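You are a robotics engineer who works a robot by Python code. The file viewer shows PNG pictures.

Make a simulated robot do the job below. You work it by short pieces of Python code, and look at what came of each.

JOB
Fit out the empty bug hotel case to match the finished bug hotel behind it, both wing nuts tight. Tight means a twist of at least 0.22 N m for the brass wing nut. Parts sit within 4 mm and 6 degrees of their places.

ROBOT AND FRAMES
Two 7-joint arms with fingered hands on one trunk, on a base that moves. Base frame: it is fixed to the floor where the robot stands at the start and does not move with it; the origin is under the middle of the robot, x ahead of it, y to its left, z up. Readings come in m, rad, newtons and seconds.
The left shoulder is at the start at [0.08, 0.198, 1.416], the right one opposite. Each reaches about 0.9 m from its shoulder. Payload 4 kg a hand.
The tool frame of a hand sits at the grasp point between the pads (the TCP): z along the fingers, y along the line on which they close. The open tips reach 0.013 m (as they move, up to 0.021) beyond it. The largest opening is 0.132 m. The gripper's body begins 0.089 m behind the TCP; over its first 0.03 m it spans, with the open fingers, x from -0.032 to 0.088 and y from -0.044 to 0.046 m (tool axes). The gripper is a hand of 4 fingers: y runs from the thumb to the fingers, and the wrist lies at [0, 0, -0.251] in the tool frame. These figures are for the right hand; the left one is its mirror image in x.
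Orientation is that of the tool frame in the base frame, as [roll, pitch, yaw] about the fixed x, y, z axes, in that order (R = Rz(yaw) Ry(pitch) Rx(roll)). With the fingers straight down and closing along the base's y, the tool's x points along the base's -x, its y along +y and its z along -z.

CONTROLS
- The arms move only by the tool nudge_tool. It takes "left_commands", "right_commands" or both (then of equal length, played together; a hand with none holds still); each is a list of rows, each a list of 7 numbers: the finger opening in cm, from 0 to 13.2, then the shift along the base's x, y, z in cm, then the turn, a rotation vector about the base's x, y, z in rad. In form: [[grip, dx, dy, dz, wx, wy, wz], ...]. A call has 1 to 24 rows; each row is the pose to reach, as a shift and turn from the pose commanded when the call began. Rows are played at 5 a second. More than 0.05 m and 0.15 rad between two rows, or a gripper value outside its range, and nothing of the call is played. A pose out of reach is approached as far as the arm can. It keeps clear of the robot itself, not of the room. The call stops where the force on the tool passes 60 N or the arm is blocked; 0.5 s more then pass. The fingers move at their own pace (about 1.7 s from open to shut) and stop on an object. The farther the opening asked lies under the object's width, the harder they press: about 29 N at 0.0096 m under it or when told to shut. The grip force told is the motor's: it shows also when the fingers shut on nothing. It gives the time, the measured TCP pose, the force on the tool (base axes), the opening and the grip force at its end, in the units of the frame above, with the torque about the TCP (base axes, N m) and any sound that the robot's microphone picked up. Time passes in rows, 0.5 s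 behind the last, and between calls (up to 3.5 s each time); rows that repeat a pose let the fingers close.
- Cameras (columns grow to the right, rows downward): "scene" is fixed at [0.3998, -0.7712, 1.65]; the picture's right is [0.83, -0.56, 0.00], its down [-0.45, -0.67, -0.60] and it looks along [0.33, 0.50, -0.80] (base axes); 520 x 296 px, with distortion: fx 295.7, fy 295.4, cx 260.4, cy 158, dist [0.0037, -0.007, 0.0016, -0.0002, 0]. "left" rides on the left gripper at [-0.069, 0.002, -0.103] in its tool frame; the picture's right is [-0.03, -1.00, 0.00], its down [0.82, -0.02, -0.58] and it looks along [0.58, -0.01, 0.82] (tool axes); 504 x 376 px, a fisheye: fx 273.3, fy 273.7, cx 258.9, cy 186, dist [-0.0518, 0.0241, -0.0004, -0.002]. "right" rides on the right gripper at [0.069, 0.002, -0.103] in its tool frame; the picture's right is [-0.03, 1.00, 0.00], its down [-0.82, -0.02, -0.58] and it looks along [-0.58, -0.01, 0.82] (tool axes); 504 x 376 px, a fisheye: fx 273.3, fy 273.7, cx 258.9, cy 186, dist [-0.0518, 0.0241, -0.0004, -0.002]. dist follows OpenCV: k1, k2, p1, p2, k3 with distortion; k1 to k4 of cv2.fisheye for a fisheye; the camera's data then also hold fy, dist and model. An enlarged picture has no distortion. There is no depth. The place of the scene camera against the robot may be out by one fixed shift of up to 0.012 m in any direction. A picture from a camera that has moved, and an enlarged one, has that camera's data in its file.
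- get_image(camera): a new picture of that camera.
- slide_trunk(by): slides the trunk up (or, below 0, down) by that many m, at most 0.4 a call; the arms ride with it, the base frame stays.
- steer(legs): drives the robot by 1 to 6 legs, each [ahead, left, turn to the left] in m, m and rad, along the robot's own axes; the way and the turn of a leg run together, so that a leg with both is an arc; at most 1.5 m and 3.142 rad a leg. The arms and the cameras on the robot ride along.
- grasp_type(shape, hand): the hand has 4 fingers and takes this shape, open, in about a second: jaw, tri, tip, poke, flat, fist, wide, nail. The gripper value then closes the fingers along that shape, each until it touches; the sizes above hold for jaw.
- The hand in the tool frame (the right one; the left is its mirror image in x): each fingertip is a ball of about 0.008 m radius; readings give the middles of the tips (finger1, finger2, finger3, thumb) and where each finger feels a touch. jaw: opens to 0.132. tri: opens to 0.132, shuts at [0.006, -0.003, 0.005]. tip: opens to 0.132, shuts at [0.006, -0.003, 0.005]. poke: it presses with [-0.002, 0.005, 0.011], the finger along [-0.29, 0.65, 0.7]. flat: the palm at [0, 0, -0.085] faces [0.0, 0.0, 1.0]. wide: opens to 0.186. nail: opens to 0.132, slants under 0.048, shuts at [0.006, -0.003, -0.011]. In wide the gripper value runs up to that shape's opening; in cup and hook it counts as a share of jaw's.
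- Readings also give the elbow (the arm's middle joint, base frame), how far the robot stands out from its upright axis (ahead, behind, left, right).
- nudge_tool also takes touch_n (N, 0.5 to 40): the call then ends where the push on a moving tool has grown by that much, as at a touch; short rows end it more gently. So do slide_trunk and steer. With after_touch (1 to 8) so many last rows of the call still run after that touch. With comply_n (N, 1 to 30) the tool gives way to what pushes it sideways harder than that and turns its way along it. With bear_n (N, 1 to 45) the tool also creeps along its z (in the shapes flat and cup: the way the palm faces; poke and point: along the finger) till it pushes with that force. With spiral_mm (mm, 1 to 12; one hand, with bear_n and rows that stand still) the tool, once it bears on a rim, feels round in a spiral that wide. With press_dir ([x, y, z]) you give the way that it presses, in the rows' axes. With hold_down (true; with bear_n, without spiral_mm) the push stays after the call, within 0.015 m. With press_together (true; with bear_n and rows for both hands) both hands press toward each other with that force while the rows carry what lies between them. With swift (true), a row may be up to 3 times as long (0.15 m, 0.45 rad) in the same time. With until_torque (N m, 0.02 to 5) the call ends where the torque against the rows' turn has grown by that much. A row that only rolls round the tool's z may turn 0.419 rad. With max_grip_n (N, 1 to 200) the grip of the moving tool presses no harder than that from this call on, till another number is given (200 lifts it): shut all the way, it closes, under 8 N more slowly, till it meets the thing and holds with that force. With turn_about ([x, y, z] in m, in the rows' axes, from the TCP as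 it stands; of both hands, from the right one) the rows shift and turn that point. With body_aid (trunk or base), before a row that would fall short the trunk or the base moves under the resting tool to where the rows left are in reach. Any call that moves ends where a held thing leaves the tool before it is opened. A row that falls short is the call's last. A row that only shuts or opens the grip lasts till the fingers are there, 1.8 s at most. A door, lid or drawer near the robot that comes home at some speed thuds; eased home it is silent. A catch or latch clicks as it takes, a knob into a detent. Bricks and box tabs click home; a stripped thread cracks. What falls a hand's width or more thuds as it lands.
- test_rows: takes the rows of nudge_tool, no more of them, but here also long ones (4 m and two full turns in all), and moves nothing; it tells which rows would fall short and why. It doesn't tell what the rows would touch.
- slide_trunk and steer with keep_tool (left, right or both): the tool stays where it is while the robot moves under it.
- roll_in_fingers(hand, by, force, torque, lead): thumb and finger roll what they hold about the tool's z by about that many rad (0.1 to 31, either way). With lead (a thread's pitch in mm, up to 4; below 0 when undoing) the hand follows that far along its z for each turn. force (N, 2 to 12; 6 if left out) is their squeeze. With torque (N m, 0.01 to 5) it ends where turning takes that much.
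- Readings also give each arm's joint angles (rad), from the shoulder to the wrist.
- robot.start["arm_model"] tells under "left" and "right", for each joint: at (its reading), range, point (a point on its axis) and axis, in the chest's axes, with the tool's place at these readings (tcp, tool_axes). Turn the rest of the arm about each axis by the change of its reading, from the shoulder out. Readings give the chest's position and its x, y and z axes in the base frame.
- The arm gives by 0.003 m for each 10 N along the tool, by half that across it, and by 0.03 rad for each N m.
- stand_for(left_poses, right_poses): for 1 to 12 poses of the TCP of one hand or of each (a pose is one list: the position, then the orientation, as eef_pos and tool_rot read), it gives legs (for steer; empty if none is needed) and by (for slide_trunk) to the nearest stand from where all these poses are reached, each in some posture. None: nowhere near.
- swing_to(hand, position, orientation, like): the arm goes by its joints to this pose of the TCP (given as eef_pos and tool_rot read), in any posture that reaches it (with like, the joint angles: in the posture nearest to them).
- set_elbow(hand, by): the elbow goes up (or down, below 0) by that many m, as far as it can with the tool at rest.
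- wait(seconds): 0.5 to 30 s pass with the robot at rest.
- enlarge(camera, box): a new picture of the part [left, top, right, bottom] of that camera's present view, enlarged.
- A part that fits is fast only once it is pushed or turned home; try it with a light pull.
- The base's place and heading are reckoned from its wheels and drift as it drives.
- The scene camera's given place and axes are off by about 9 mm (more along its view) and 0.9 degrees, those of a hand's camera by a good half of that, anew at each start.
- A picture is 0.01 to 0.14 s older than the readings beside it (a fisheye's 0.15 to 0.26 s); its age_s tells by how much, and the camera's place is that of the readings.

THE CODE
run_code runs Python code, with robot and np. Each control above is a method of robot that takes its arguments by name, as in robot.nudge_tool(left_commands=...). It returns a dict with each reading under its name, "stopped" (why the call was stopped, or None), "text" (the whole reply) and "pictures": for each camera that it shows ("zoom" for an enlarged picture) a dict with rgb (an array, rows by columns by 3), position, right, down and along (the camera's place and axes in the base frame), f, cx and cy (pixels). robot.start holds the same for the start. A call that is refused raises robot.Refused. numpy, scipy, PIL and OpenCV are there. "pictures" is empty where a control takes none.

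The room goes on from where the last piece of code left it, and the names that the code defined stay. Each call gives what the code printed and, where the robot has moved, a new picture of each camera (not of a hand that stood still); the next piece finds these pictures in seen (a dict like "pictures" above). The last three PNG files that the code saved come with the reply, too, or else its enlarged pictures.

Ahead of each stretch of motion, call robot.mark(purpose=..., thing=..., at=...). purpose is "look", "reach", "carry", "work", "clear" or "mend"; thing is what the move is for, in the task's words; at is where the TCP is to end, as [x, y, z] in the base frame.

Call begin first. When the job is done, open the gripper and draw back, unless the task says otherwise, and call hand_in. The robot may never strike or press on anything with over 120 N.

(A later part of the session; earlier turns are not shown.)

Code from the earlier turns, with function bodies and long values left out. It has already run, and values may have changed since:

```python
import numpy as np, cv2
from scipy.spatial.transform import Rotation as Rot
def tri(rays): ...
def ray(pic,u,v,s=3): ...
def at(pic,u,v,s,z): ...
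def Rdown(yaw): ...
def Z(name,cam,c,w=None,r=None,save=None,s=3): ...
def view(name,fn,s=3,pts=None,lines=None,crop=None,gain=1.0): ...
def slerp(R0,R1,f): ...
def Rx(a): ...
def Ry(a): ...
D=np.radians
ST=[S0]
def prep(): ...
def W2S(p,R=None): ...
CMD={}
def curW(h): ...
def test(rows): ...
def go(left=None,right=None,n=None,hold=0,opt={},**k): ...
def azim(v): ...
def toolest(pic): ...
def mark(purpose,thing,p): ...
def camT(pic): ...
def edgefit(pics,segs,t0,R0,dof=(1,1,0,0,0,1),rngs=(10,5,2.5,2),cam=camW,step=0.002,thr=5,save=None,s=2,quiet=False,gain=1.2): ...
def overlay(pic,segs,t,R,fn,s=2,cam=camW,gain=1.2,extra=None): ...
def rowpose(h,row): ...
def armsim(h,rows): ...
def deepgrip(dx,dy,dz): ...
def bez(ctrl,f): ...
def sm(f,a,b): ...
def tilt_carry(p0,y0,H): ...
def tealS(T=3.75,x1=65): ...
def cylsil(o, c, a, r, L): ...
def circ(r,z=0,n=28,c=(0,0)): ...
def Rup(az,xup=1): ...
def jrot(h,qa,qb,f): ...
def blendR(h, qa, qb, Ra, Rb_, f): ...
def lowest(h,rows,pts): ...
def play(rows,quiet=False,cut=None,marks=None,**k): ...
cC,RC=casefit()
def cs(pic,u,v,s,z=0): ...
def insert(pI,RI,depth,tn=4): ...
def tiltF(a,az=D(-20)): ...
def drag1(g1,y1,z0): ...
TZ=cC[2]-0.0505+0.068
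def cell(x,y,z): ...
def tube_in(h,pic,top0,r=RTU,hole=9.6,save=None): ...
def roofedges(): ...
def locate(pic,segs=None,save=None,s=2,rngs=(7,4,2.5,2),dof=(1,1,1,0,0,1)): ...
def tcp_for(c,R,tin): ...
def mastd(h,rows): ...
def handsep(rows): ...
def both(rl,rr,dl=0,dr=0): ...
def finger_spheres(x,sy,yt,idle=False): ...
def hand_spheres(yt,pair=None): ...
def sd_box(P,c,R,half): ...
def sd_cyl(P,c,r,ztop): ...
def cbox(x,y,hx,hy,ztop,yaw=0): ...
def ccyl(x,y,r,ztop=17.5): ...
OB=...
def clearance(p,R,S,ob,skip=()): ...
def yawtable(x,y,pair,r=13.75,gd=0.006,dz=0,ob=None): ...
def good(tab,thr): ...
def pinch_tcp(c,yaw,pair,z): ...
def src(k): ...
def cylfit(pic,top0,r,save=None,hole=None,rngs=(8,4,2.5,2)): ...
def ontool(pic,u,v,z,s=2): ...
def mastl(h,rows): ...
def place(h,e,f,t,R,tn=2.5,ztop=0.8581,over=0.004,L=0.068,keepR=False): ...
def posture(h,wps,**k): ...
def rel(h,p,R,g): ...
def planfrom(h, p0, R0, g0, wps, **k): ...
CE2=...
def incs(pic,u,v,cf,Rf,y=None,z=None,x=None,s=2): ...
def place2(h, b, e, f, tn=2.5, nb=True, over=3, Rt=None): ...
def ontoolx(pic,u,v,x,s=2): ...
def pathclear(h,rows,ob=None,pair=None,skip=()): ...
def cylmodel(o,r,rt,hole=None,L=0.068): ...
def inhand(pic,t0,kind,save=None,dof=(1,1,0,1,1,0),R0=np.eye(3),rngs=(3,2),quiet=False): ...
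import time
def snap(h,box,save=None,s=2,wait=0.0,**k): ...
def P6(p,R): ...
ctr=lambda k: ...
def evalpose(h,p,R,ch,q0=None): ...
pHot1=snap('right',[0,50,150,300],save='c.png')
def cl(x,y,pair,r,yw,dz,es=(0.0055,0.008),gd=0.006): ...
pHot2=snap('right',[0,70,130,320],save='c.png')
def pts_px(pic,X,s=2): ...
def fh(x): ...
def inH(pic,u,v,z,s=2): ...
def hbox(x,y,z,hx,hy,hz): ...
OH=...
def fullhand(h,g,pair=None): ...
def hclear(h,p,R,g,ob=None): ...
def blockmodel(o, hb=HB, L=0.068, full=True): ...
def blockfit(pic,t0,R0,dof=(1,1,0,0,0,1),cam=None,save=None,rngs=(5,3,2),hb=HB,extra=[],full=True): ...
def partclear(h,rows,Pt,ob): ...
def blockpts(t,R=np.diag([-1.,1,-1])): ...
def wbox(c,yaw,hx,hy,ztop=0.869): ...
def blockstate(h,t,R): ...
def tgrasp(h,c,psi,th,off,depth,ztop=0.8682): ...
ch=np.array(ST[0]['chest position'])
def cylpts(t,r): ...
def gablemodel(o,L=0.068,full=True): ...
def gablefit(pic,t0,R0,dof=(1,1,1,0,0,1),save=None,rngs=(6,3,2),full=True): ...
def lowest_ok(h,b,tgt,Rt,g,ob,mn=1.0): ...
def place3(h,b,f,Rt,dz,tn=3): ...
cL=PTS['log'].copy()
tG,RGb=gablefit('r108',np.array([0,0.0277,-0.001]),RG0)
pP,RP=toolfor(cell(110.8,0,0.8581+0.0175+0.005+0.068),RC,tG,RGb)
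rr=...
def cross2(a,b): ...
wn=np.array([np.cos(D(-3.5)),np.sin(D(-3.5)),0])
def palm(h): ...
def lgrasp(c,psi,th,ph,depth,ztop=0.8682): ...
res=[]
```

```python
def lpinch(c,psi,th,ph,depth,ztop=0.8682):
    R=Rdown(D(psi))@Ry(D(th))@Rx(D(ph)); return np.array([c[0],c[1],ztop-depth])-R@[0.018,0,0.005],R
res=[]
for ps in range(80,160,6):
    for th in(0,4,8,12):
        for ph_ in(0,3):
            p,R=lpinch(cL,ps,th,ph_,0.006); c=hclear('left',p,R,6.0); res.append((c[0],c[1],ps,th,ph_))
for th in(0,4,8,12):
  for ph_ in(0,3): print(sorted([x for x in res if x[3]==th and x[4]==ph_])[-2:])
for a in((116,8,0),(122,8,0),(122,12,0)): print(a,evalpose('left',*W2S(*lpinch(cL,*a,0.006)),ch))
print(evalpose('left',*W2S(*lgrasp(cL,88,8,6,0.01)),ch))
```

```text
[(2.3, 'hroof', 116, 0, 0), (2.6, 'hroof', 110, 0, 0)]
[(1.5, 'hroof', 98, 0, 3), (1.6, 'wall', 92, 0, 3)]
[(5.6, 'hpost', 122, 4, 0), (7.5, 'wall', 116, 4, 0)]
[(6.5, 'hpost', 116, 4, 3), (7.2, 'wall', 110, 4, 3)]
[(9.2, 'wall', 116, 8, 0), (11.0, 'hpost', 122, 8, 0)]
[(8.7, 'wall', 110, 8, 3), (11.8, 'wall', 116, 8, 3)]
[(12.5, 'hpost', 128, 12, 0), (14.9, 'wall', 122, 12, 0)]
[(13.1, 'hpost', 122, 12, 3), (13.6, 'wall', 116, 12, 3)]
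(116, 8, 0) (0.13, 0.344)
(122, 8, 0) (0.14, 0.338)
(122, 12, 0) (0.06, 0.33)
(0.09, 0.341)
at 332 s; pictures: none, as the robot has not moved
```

```python
pLg,RLg=lpinch(cL,122,9,0,0.0065); bk=np.array([np.cos(D(122)),np.sin(D(122)),0]); ph=pLg+[0,0,0.028]+bk*0.015
for ps in(50.8,110.8,170.8):
    for dz in np.arange(0,32):
        p,R=lpinch(cell(0,32.9,0),ps,9,0,0.0065,TZ+dz/1000); c=min(clearance(p,R,hand_spheres(y,1),OB) for y in(0.033,0.037))
        if c[0]>0.001: break
    print(ps,dz,c,evalpose('left',*W2S(p+[0,0,0.06],R),ch))
pn,Rn=curW('left')
rl=[rel('left',pn,Rn,5.8)]*2+[rel('left',pn+[0,0,0.001],Rn,5.8)]+planfrom('left',pn+[0,0,0.001],Rn,5.8,[(pn+[0,0,0.008],Rn,5.8,0.008),(pn+[0,0,0.03],Rn,5.8,0.02),(np.array([0.85,-0.07,0.93]),slerp(Rn,RLg,0.3),6.0,0.048),(np.array([1.02,0.02,0.915]),RLg,6.4,0.048),(ph+[-0.02,0.025,0.006],RLg,6.4,0.03),(ph,RLg,6.4,0.015)],smooth=0.6)
rows=both(rl,rr,dr=3); print(len(rl),len(rr),test(rows)); print(min(handsep(rows))); print([hclear('left',*rowpose('left',x),x[0])[0] for x in rows['left']])
print(np.round(armsim('left',rows['left'])[-1][1],3))
```

```text
50.8 31 (np.float64(-0.0026974250831675647), 'studL') (0.29, 0.103)
110.8 25 (np.float64(0.0011855479841020094), 'postL') (0.27, 0.137)
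170.8 19 (np.float64(0.0018069607745205421), 'red') (0.28, 0.187)
19 19 every row is in reach
left fingertips at the last pose, as now bent (base frame): [[1.074, -0.017, 0.885], [1.093, -0.047, 0.891], [1.149, -0.012, 0.891], [1.13, 0.018, 0.885]]
right fingertips at the last pose, as now bent (base frame): [[0.83, -0.184, 0.94], [0.831, -0.148, 0.94], [0.898, -0.151, 0.94], [0.895, -0.188, 0.94]]
219
[237.2, 237.2, 237.2, 237.2, 236.7, 226.6, 199.0, 167.3, 129.8, 94.1, 67.1, 64.8, 76.5, 59.3, 46.6, 39.5, 29.1, 20.2, 16.5, 16.5, 16.5, 16.5]
[[ 0.58  -0.004  1.523]
 [ 0.58  -0.004  1.423]
 [ 0.654 -0.001  1.272]
 [ 0.784  0.005  1.16 ]
 [ 0.883  0.01   1.129]
 [ 1.09   0.02   1.14 ]
 [ 1.096  0.01   1.071]]
at 332 s; pictures: scene
```

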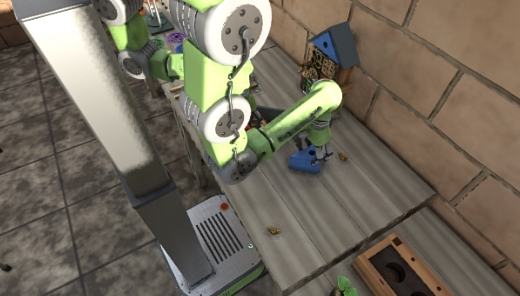

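```python
mark('carry','gable',pP-[0,0,0.06]); r=play(rows,max_grip_n=18); print(r.get('sounds'),[l for l in r['text'].split('\n') if 'ound' in l or 'heard' in l]); time.sleep(1)
nr=snap('right',[70,0,440,370],save='a.png'); pn,Rn=locate(nr,CE2,save='b.png')
nl=snap('left',[100,20,420,340],save='c.png')
```

```text
left meas-cmd mm [0.5 0.5 1.2] deg [-0.08  0.46 -0.28]
right meas-cmd mm [-0.4 -1.   1. ] deg [-0.06 -0.09 -0.15]
t 337.8 stopped: None
left [ 1.1117 -0.0133  0.893 ] rpy [179.6  -8.8 -57.8] F [-0.4, -0.1, -0.1] T [0.02, -0.01, 0.02] w 0.0634 gf 0.1 q [ 0.04  0.46  0.18  0.99  2.68  1.88 -0.09]
right [ 0.8632 -0.1675  0.9451] rpy [-179.9   -0.1  -92.5] F [0.0, 0.2, -2.2] T [0.0, -0.03, 0.02] w 0.0494 gf 17.9 q [-0.69 -0.19  0.58  1.56  2.13  2.53 -0.27]
["left joints allow a turn about the tool's z of: [2.967, -2.967]", "right joints allow a turn about the tool's z of: [3.491, -2.967]", 'stops so far: 1']
None []
fit ['r110'] shift mm [-1.43 -0.48 -0.53] deg [ 0.    0.   -0.81] inl 360 / 475 / 1300 rms 0.47
at 338 s; pictures: scene, right, left, a.png, b.png, c.png
```

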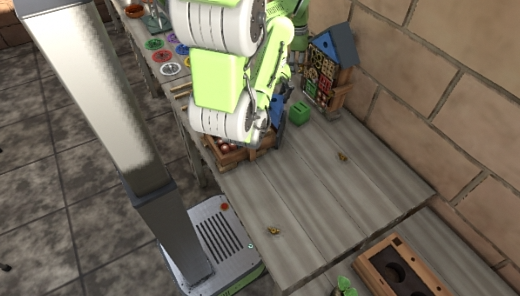

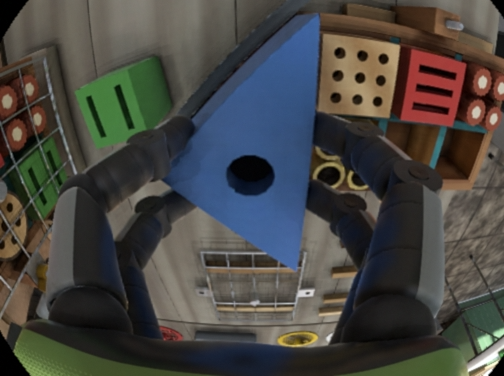

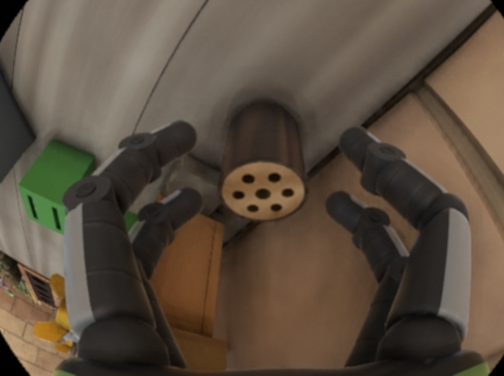

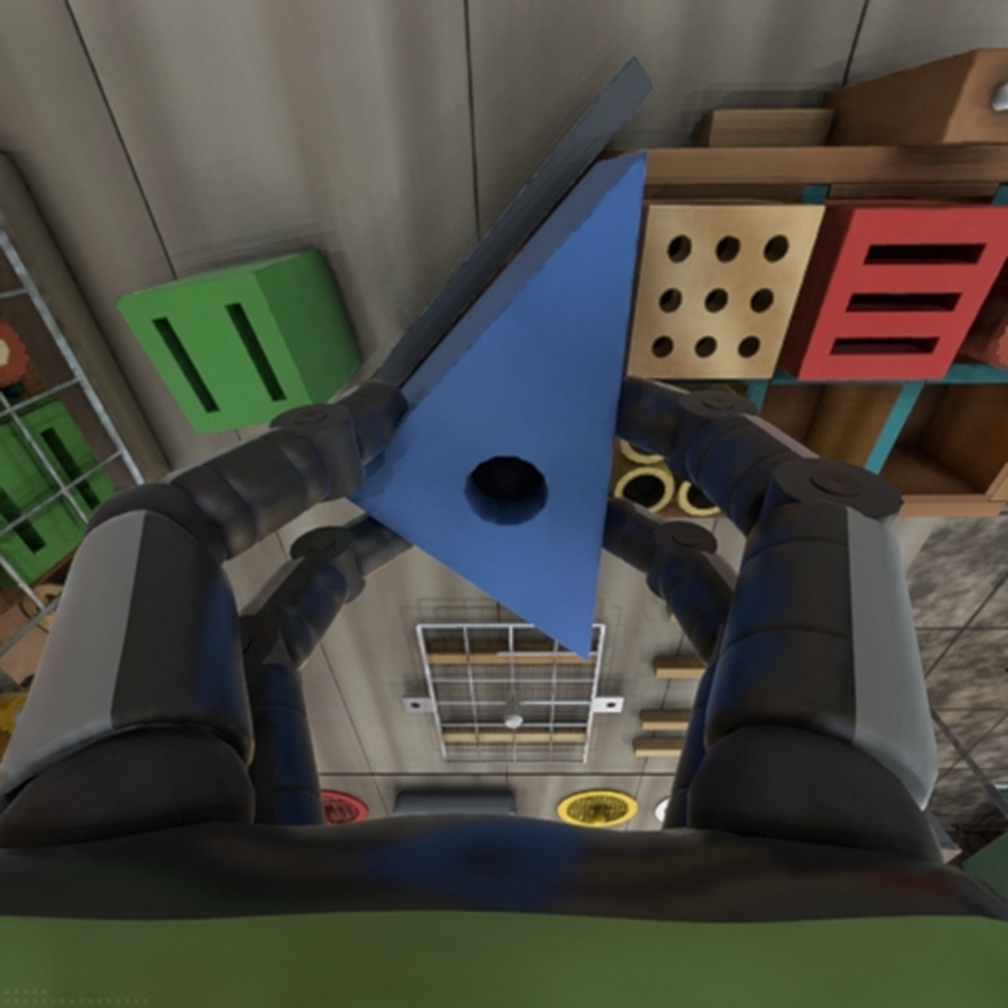

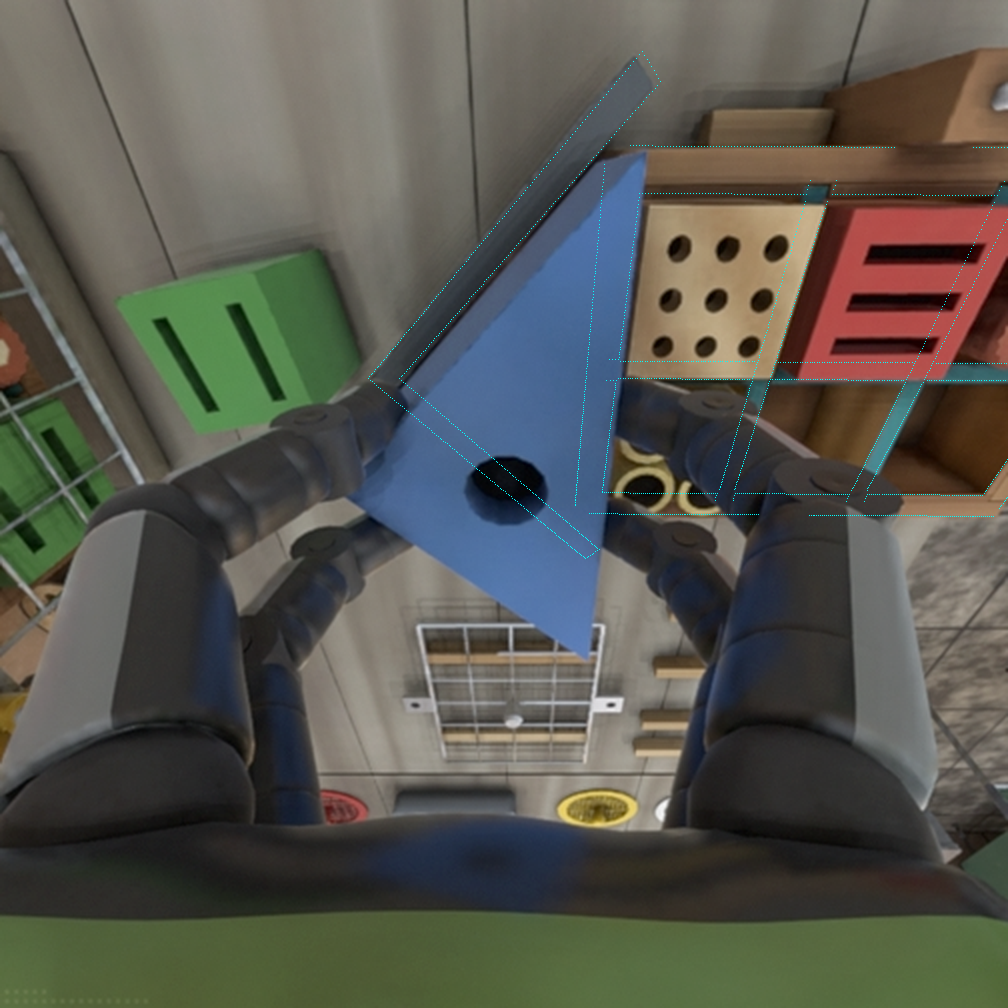

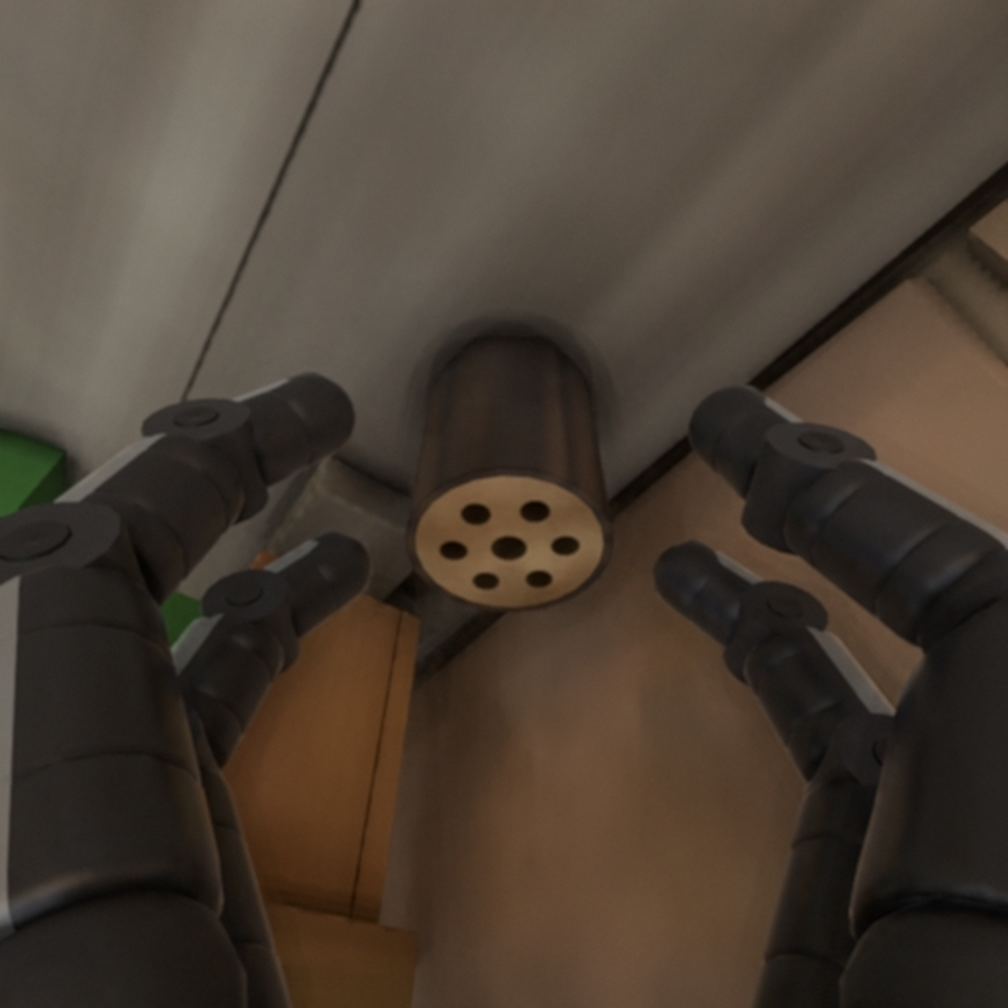

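```python
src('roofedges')
n2=snap('right',[300,0,504,200]); n3=snap('right',[180,0,380,160]); nr=snap('right',[70,0,440,370])
RE=roofedges(); REr=[s for s in RE if s[0][1]+s[1][1]<0]
def clip(s,f0,f1): a,b=np.array(s[0]),np.array(s[1]); return (a+(b-a)*f0,a+(b-a)*f1)
print(np.round(np.array(REr)*1000,1))
sg=[((.015,-.075,0),(.09,-.075,0)),((-.1,-.075,0),(-.02,-.075,0)),((-.1,.075,0),(-.04,.075,0)),((-.09,.062,0),(-.04,.062,0)),((-.095,.01,0),(-.095,.06,0)),((-.108,.0,0),(-.108,.07,0))]
sg+=[((-.0329+e,.006,-.0005),(-.0329+e,.045,-.0005)) for e in(-.00375,.00375)]+[((.0329+e,-.066,-.0005),(.0329+e,-.060,-.0005)) for e in(-.00375,.00375)]+[((-.09,.00375,-.0005),(-.04,.00375,-.0005))]
sg+=[clip(s,0.15,0.85) for s in REr]
cf,Rf=edgefit([n3,n2],sg,cC,RC,dof=(1,1,1,0,0,1),rngs=(7,4,2.5,2),step=0.001,save='a.png'); overlay(n2,sg,cf,Rf,'b.png')
tG,RGb=gablefit(nr,tG,RGb,dof=(1,1,1,1,1,1),save='c.png'); print(tG,RGb)
```

```text
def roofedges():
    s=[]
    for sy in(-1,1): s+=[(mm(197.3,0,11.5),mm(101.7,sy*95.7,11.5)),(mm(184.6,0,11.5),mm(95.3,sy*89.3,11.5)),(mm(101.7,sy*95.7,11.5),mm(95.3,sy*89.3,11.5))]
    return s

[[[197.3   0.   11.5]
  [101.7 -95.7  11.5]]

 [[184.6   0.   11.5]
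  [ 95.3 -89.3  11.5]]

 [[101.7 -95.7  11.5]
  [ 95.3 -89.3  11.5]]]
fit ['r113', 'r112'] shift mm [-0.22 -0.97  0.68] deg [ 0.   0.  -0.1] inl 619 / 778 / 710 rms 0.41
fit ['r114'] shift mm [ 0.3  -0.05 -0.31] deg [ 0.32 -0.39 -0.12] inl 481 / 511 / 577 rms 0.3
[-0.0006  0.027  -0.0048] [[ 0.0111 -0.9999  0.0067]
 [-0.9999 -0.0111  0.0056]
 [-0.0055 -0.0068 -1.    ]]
at 338 s; pictures: a.png, b.png, c.png
```

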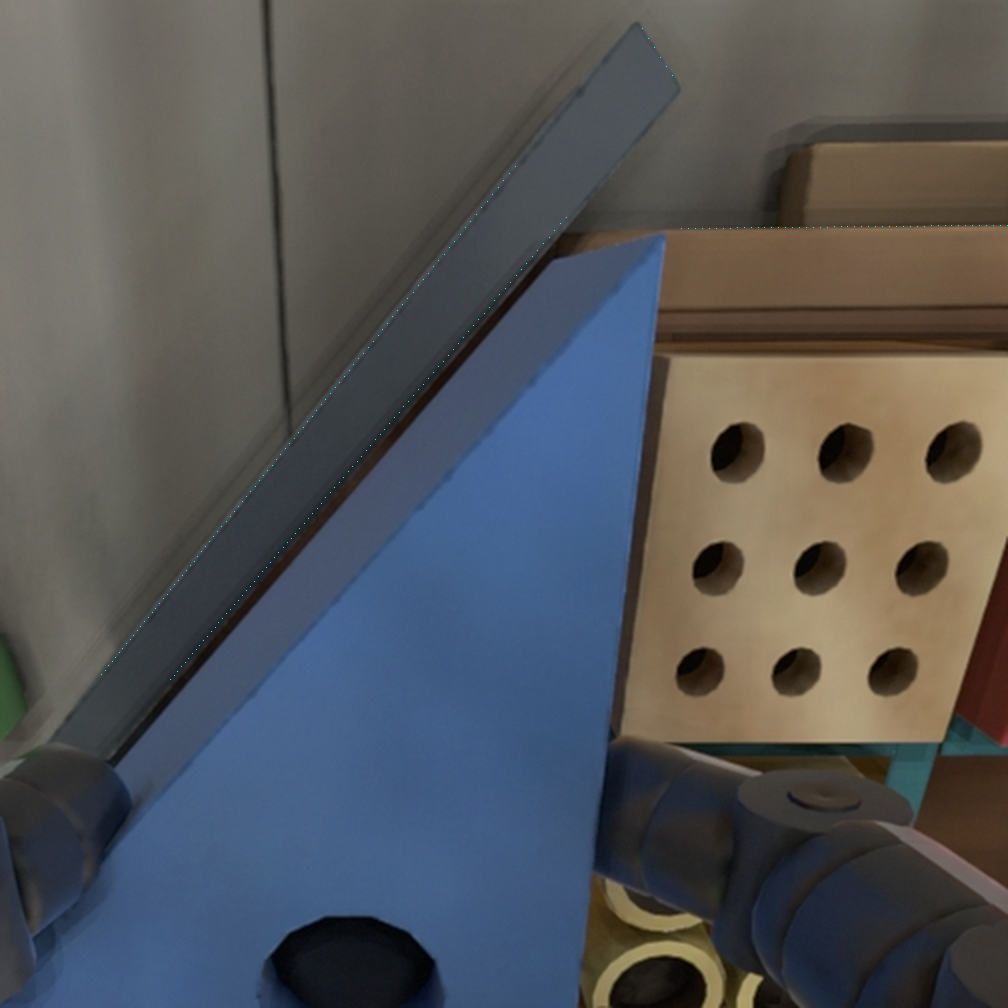

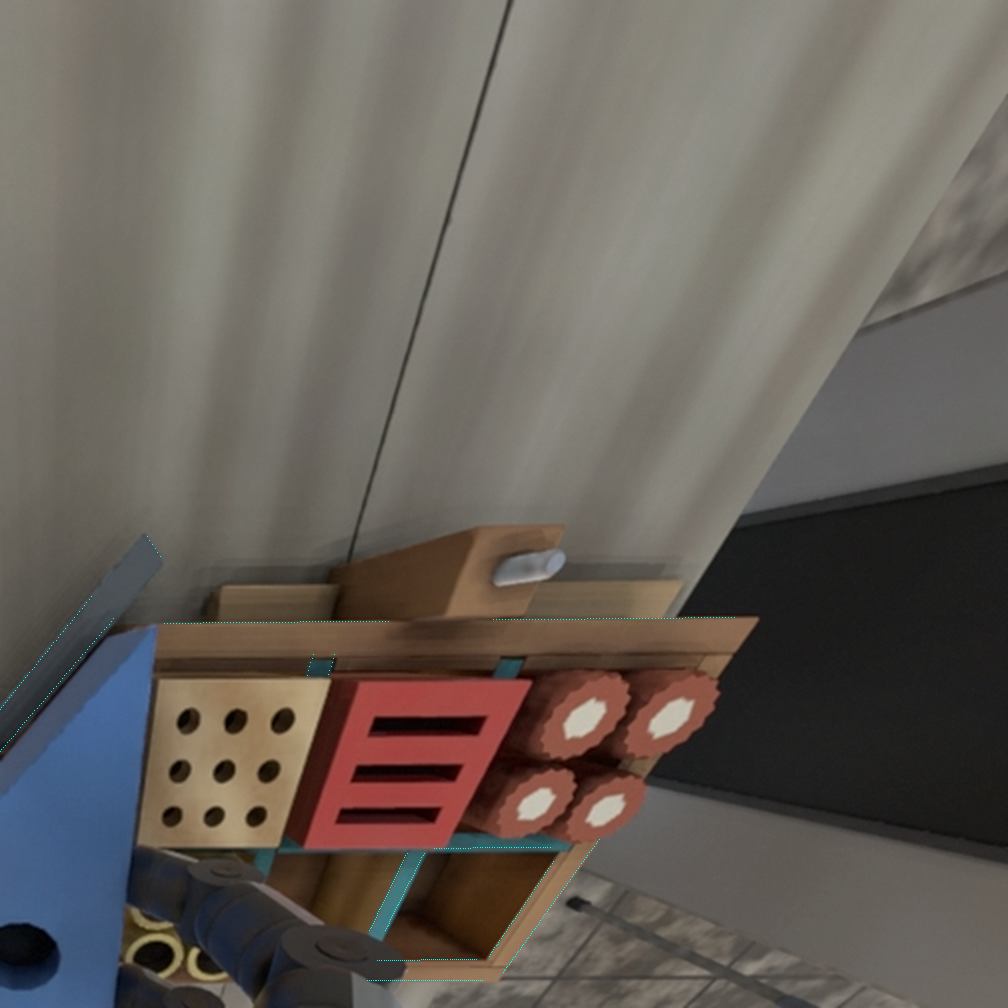

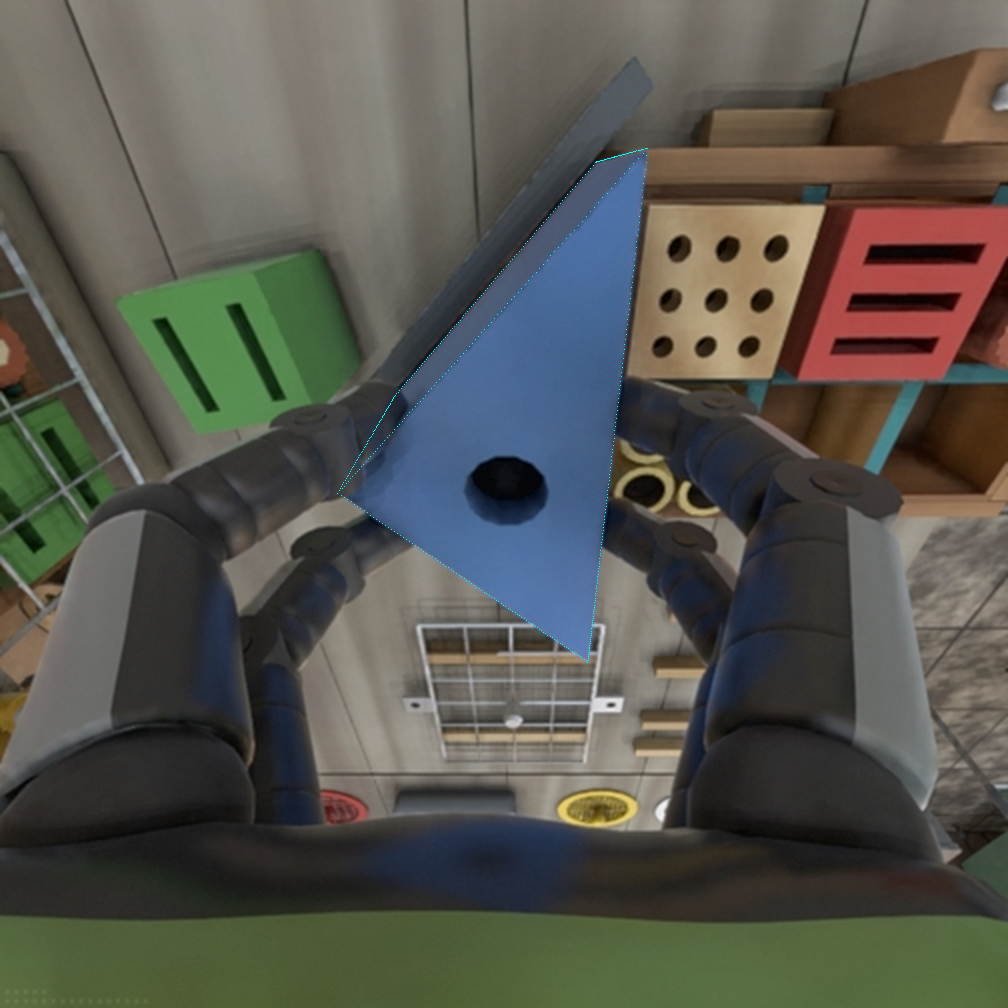

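```python
pt,Rt_=toolest(nr); dR=RC@Rf.T; CMD['right']=W2S(cC+dR@(pt-cf),dR@Rt_)
b,Rt=blockstate('right',tG,RGb)
def lowest_ok2(h,b,tgt,Rt,gs,ob,mn=1.0,pair=None):
    pn,Rn=curW(h); bt=Rn.T@(cC+RC@np.array(b)/1000-pn)
    for dz in np.arange(0,32,1.0):
        p=cC+RC@np.array([tgt[0],tgt[1],-50.5+dz])/1000-Rt@bt
        c=[clearance(p,Rt,hand_spheres(gg/200+0.008,pair),ob) for gg in gs]
        if min(x[0] for x in c)*1000>=mn: break
    return dz,c
dz,c=lowest_ok2('right',b,(110.5,0),Rt,(4.95,5.7),OB,0.5); print(dz,c)
pn,Rn=curW('right'); Rt=slerp(Rn,Rt,0.75); bt=Rn.T@(cC+RC@b/1000-pn); f_=lambda z: cC+RC@np.array([110.5,0,z])/1000-Rt@bt
if abs(b[0]-110.5)<5 and abs(b[1])<5:
    mark('carry','gable',f_(-50.5+dz))
    r=go(right=[(f_(15.5),Rt,None,0.003),(f_(8),Rt,None,0.004),(f_(-4),Rt,None,0.004),(f_(-50.5+dz),Rt,None,0.005)],smooth=0,opt=dict(touch_n=3.5)); time.sleep(1)
    nr=snap('right',[70,0,440,370],save='a.png'); print(toolest(nr)[0],f_(-50.5+dz))
cLf=at(nl,509,547,2,0.8682); print(cLf,cL)
print([np.round(np.degrees(azim(at(nl,u,v,2,0.8682)-cLf))%60,1) for u,v in((475,513),(535,511),(565,545),(539,578),(486,581),(453,550))])
```

```text
bottom [111.8  -0.1  23.4] needed turn deg [-0.35  0.37 -0.04] quarter 0.0
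16.0 [(np.float64(0.0012322263228591677), 'roofL'), (np.float64(0.0012113145065341478), 'roofL')]
right meas-cmd mm [ 0.2 -3.1 36.2] deg [-0.21  0.1  -0.05]
t 340.0 stopped: stopped in row 9 (right hand): the force on the tool changed by as much as was asked; the commanded pose now lies on the row's line, as far along as the tool got
right [ 0.8633 -0.1694  0.9229] rpy [179.7  -0.5 -92.5] F [-0.3, 0.0, -1.2] T [0.0, -0.01, 0.0] w 0.0495 gf 17.8 q [-0.69 -0.16  0.5   1.55  2.21  2.43 -0.19]
["right joints allow a turn about the tool's z of: [3.316, -2.967]", 'stops so far: 1', "stopped in row 9 (right hand): the force on the tool changed by as much as was asked; the commanded pose now lies on the row's line, as far along as the tool got"]
[ 0.8577 -0.1687  0.9224] [ 0.858  -0.1666  0.8867]
[ 1.1262 -0.0458  0.8682] [ 1.125  -0.0442  0.8685]
[np.float64(38.4), np.float64(37.0), np.float64(37.0), np.float64(37.5), np.float64(38.4), np.float64(38.5)]
at 340 s; pictures: scene, right, a.png
```

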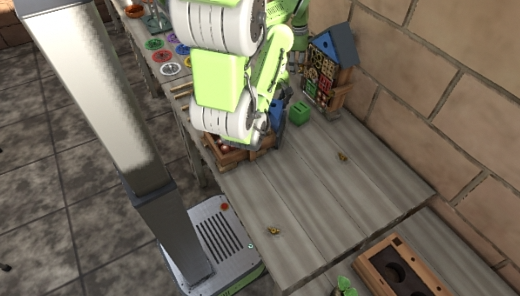

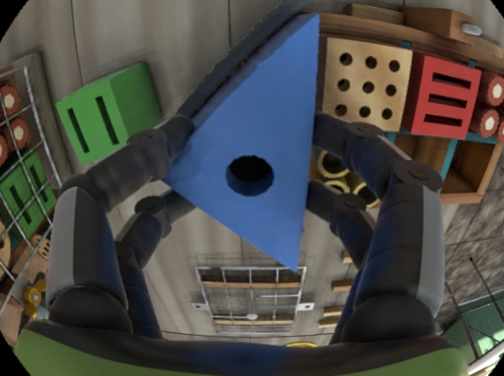

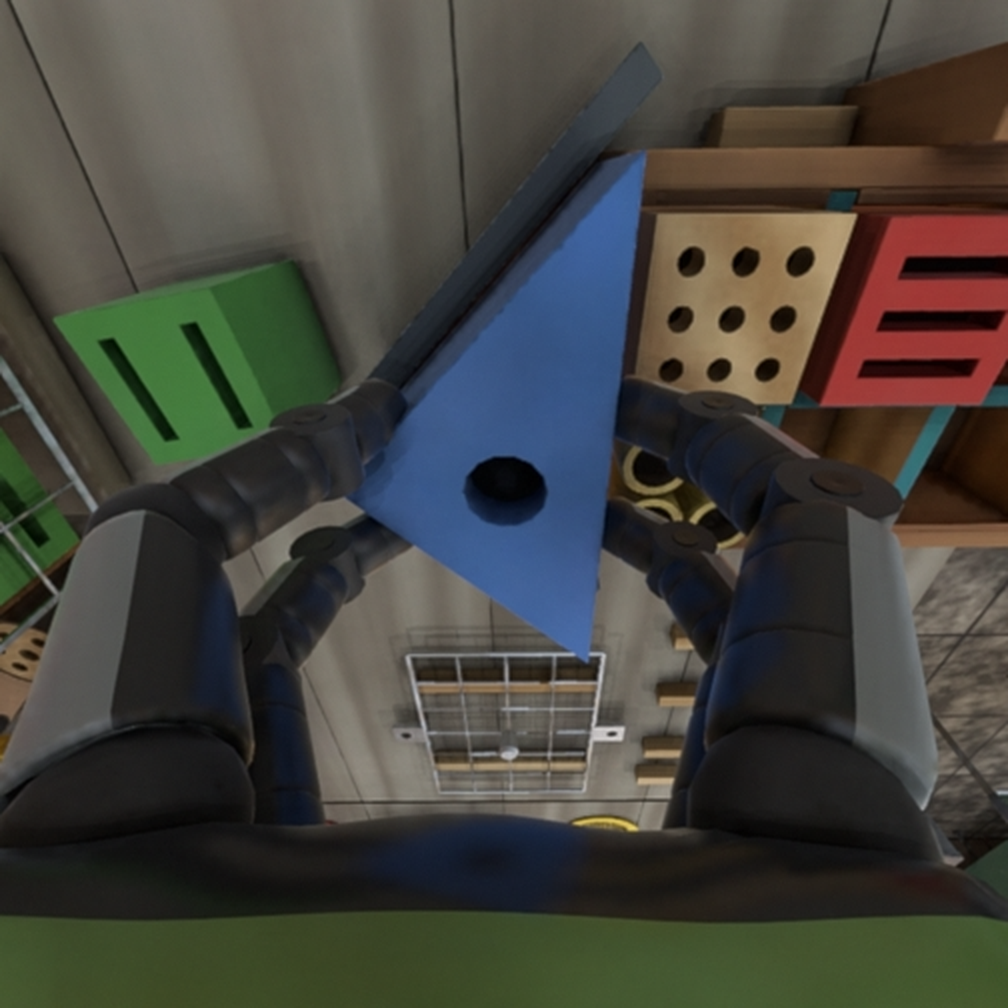

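```python
n2=snap('right',[300,0,504,200]); n3=snap('right',[180,0,380,160]); nr=snap('right',[70,0,440,370])
cf,Rf=edgefit([n3,n2],sg,cC,RC,dof=(1,1,1,0,0,1),rngs=(7,4,2.5,2),step=0.001,save='a.png')
tG,RGb=gablefit(nr,tG,RGb,dof=(1,1,1,1,1,1)); print(tG,RGb)
pt,Rt_=toolest(nr); dR=RC@Rf.T; CMD['right']=W2S(cC+dR@(pt-cf),dR@Rt_)
b,Rt=blockstate('right',tG,RGb)
view(n3,'b.png',2,gain=1.8)
Z('sG','scene',(272,115),70,r=ST[0]); prep(); view('sG','c.png',2,gain=1.4)
print(ST[0]['right_fingertips'],ST[0]['right_touch'])
```

```text
fit ['r117', 'r116'] shift mm [ 0.77 -1.24  1.3 ] deg [ 0.  0. -0.] inl 665 / 710 / 710 rms 0.4
fit ['r118'] shift mm [-0.25 -0.56 -2.06] deg [-3.07  0.68 -0.26] inl 487 / 507 / 577 rms 0.31
[-0.0008  0.0264 -0.0068] [[ 0.0068 -1.     -0.0052]
 [-0.9988 -0.0065 -0.048 ]
 [ 0.048   0.0055 -0.9988]]
bottom [106.2  -1.7   2.1] needed turn deg [ 0.82 -3.13 -0.23] quarter 0.0
[[0.0174, 0.032, 0.0054], [-0.0179, 0.0323, 0.0036], [-0.0182, -0.0335, 0.0047], [0.0185, -0.0325, 0.0049]] [[0.0178, 0.028, 0.0051], [-0.0183, 0.0271, 0.004], [-0.0146, -0.0309, 0.005], [0.0152, -0.0281, 0.0049]]
at 340 s; pictures: a.png, b.png, c.png
```

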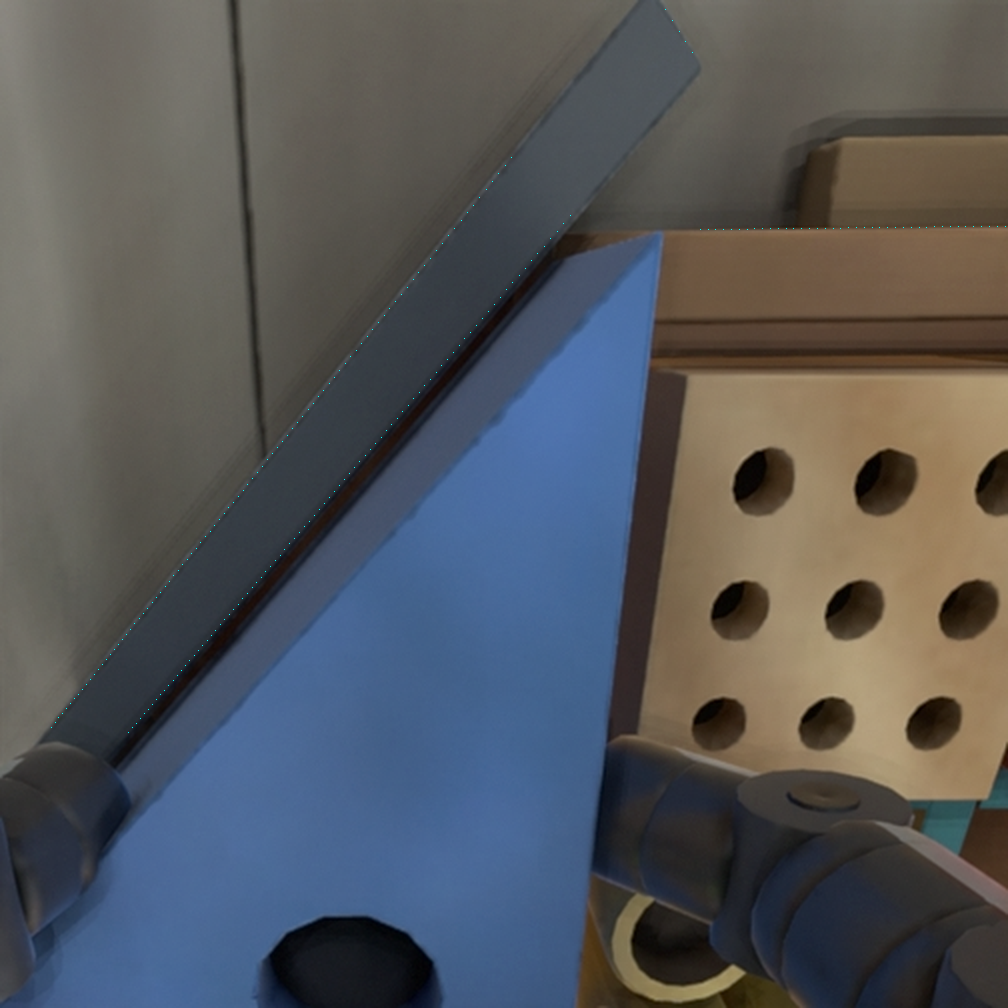

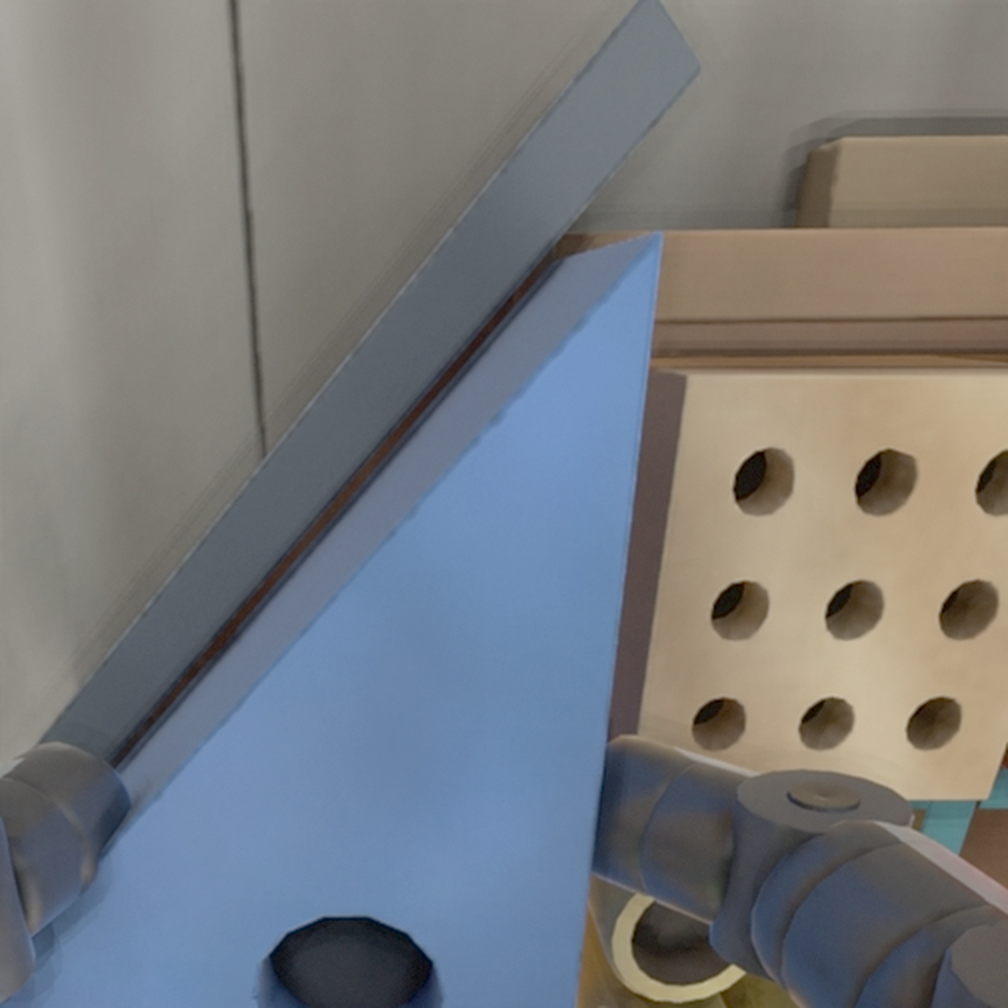

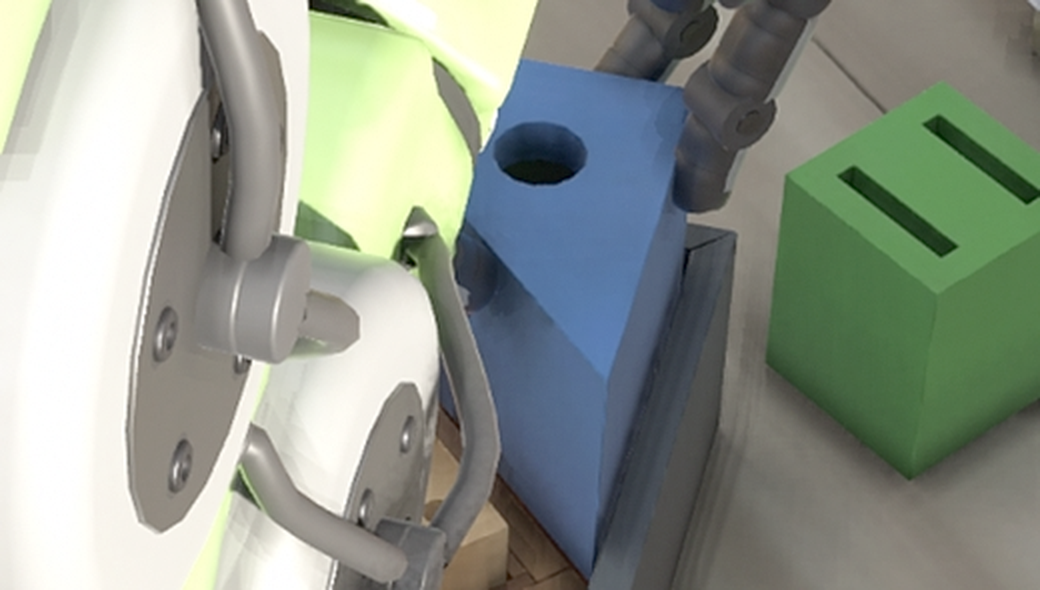

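```python
tG=np.array([-0.0006,0.027,-0.0048]); RGb=np.array([[0.0111,-0.9999,0.0067],[-0.9999,-0.0111,0.0056],[-0.0055,-0.0068,-1.]]); RGb=Rot.from_matrix(RGb).as_matrix()
tG,RGb=edgefit(nr,gablemodel(np.array([0.02,0,0.1]))[:3],tG,RGb,dof=(1,1,1,0,0,1),rngs=(3,2),cam=camT,step=0.001)
b,Rt=blockstate('right',tG,RGb); pn,Rn=curW('right')
Z('sG2','scene',(270,128),50,r=ST[0]); prep()
cs_,Rs_=edgefit('sG',RE+[((.099,-.066,0),(.099,-.04,0)),((.06,-.066,0),(.108,-.066,0))],cC,RC,dof=(1,1,0,0,0,0),rngs=(5,3,2),step=0.001)
G=gablemodel(np.array([-0.3,-0.6,0.7])); 
overlay('sG2',RE+[((.099,-.066,0),(.099,0,0)),((.108,-.075,0),(.108,0,0)),((.06,-.066,0),(.108,-.066,0))],cs_,Rs_,'a.png',s=2,gain=1.6,extra=[(G,pn+Rn@tG+cs_-cC,Rn@RGb)])
view('sG2','b.png',2,gain=1.6)
```

```text
fit ['r118'] shift mm [-0.02 -0.2  -0.06] deg [ 0.    0.   -0.02] inl 318 / 326 / 341 rms 0.3
bottom [109.4  -1.1  -0. ] needed turn deg [ 0.12 -0.06 -0.01] quarter 0.0
fit ['sG'] shift mm [1.   0.45 0.  ] deg [0. 0. 0.] inl 148 / 193 / 614 rms 0.44
at 340 s; pictures: a.png, b.png
```

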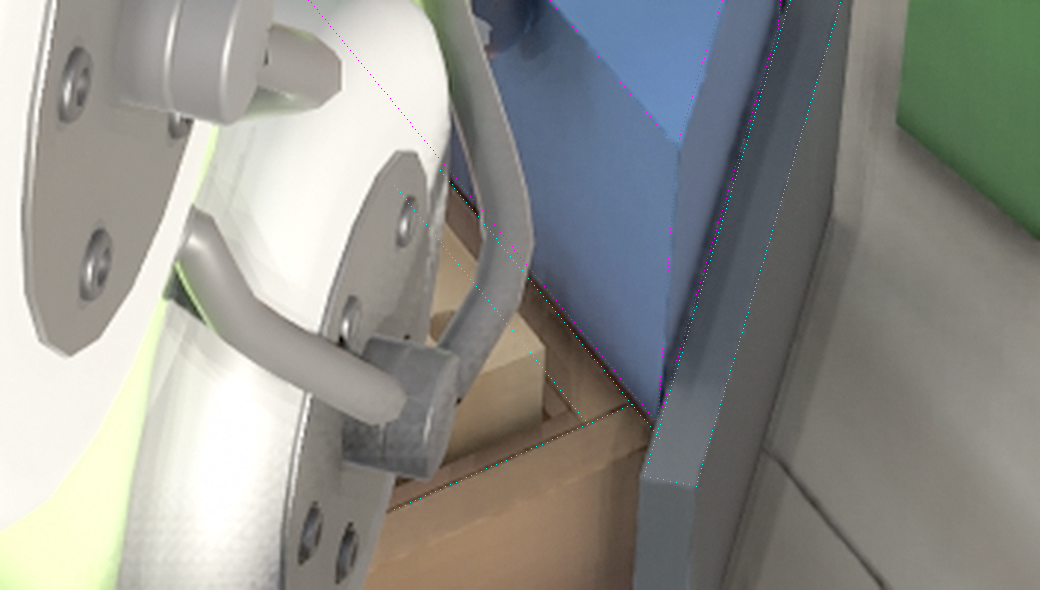

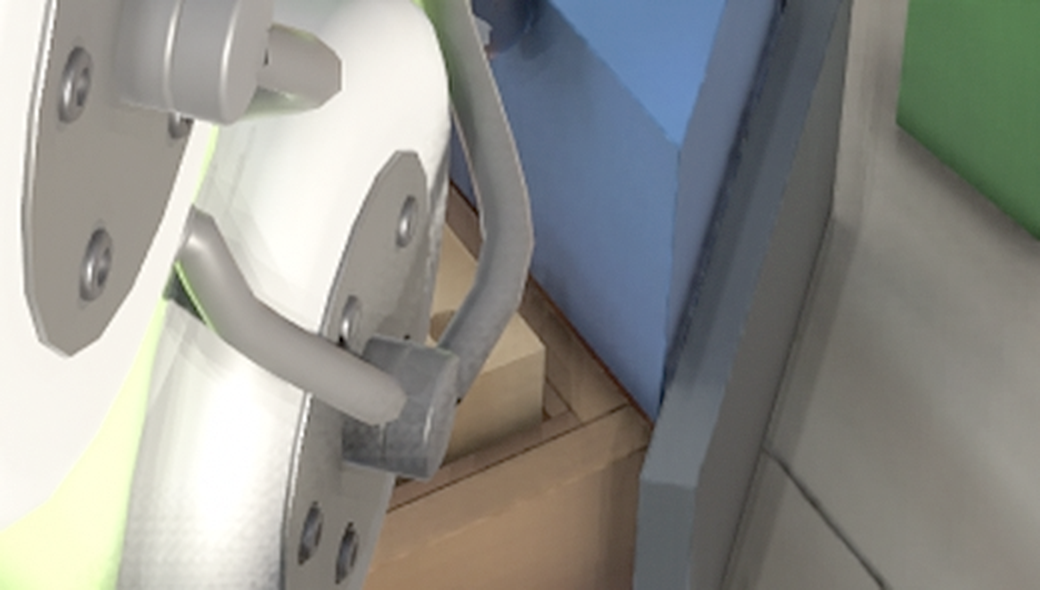

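```python
pn,Rn=curW('right'); Rt=Rn; bt=Rn.T@(cC+RC@b/1000-pn); f_=lambda z: cC+RC@np.array([111.0,0,z])/1000-Rt@bt
mark('carry','gable',f_(-50.5+dz))
r=go(right=[(f_(1.0),Rt,None,0.0015),(f_(-4),Rt,None,0.003),(f_(-50.5+dz),Rt,None,0.005)],smooth=0,opt=dict(touch_n=3.5)); time.sleep(1)
nr=snap('right',[70,0,440,370],save='a.png'); print(toolest(nr)[0],f_(-50.5+dz))
```

```text
right meas-cmd mm [ 1.3 -1.4  0. ] deg [-0.07  0.   -0.03]
t 342.5 stopped: None
right [ 0.8649 -0.1676  0.8866] rpy [179.6  -0.6 -92.5] F [-0.9, 0.4, -1.9] T [-0.03, -0.05, -0.01] w 0.0495 gf 18.3 q [-0.69 -0.12  0.39  1.52  2.33  2.26 -0.07]
["right joints allow a turn about the tool's z of: [3.142, -2.967]", 'stops so far: 1']
[ 0.8588 -0.168   0.8865] [ 0.8585 -0.1664  0.8866]
at 343 s; pictures: scene, right, a.png
```

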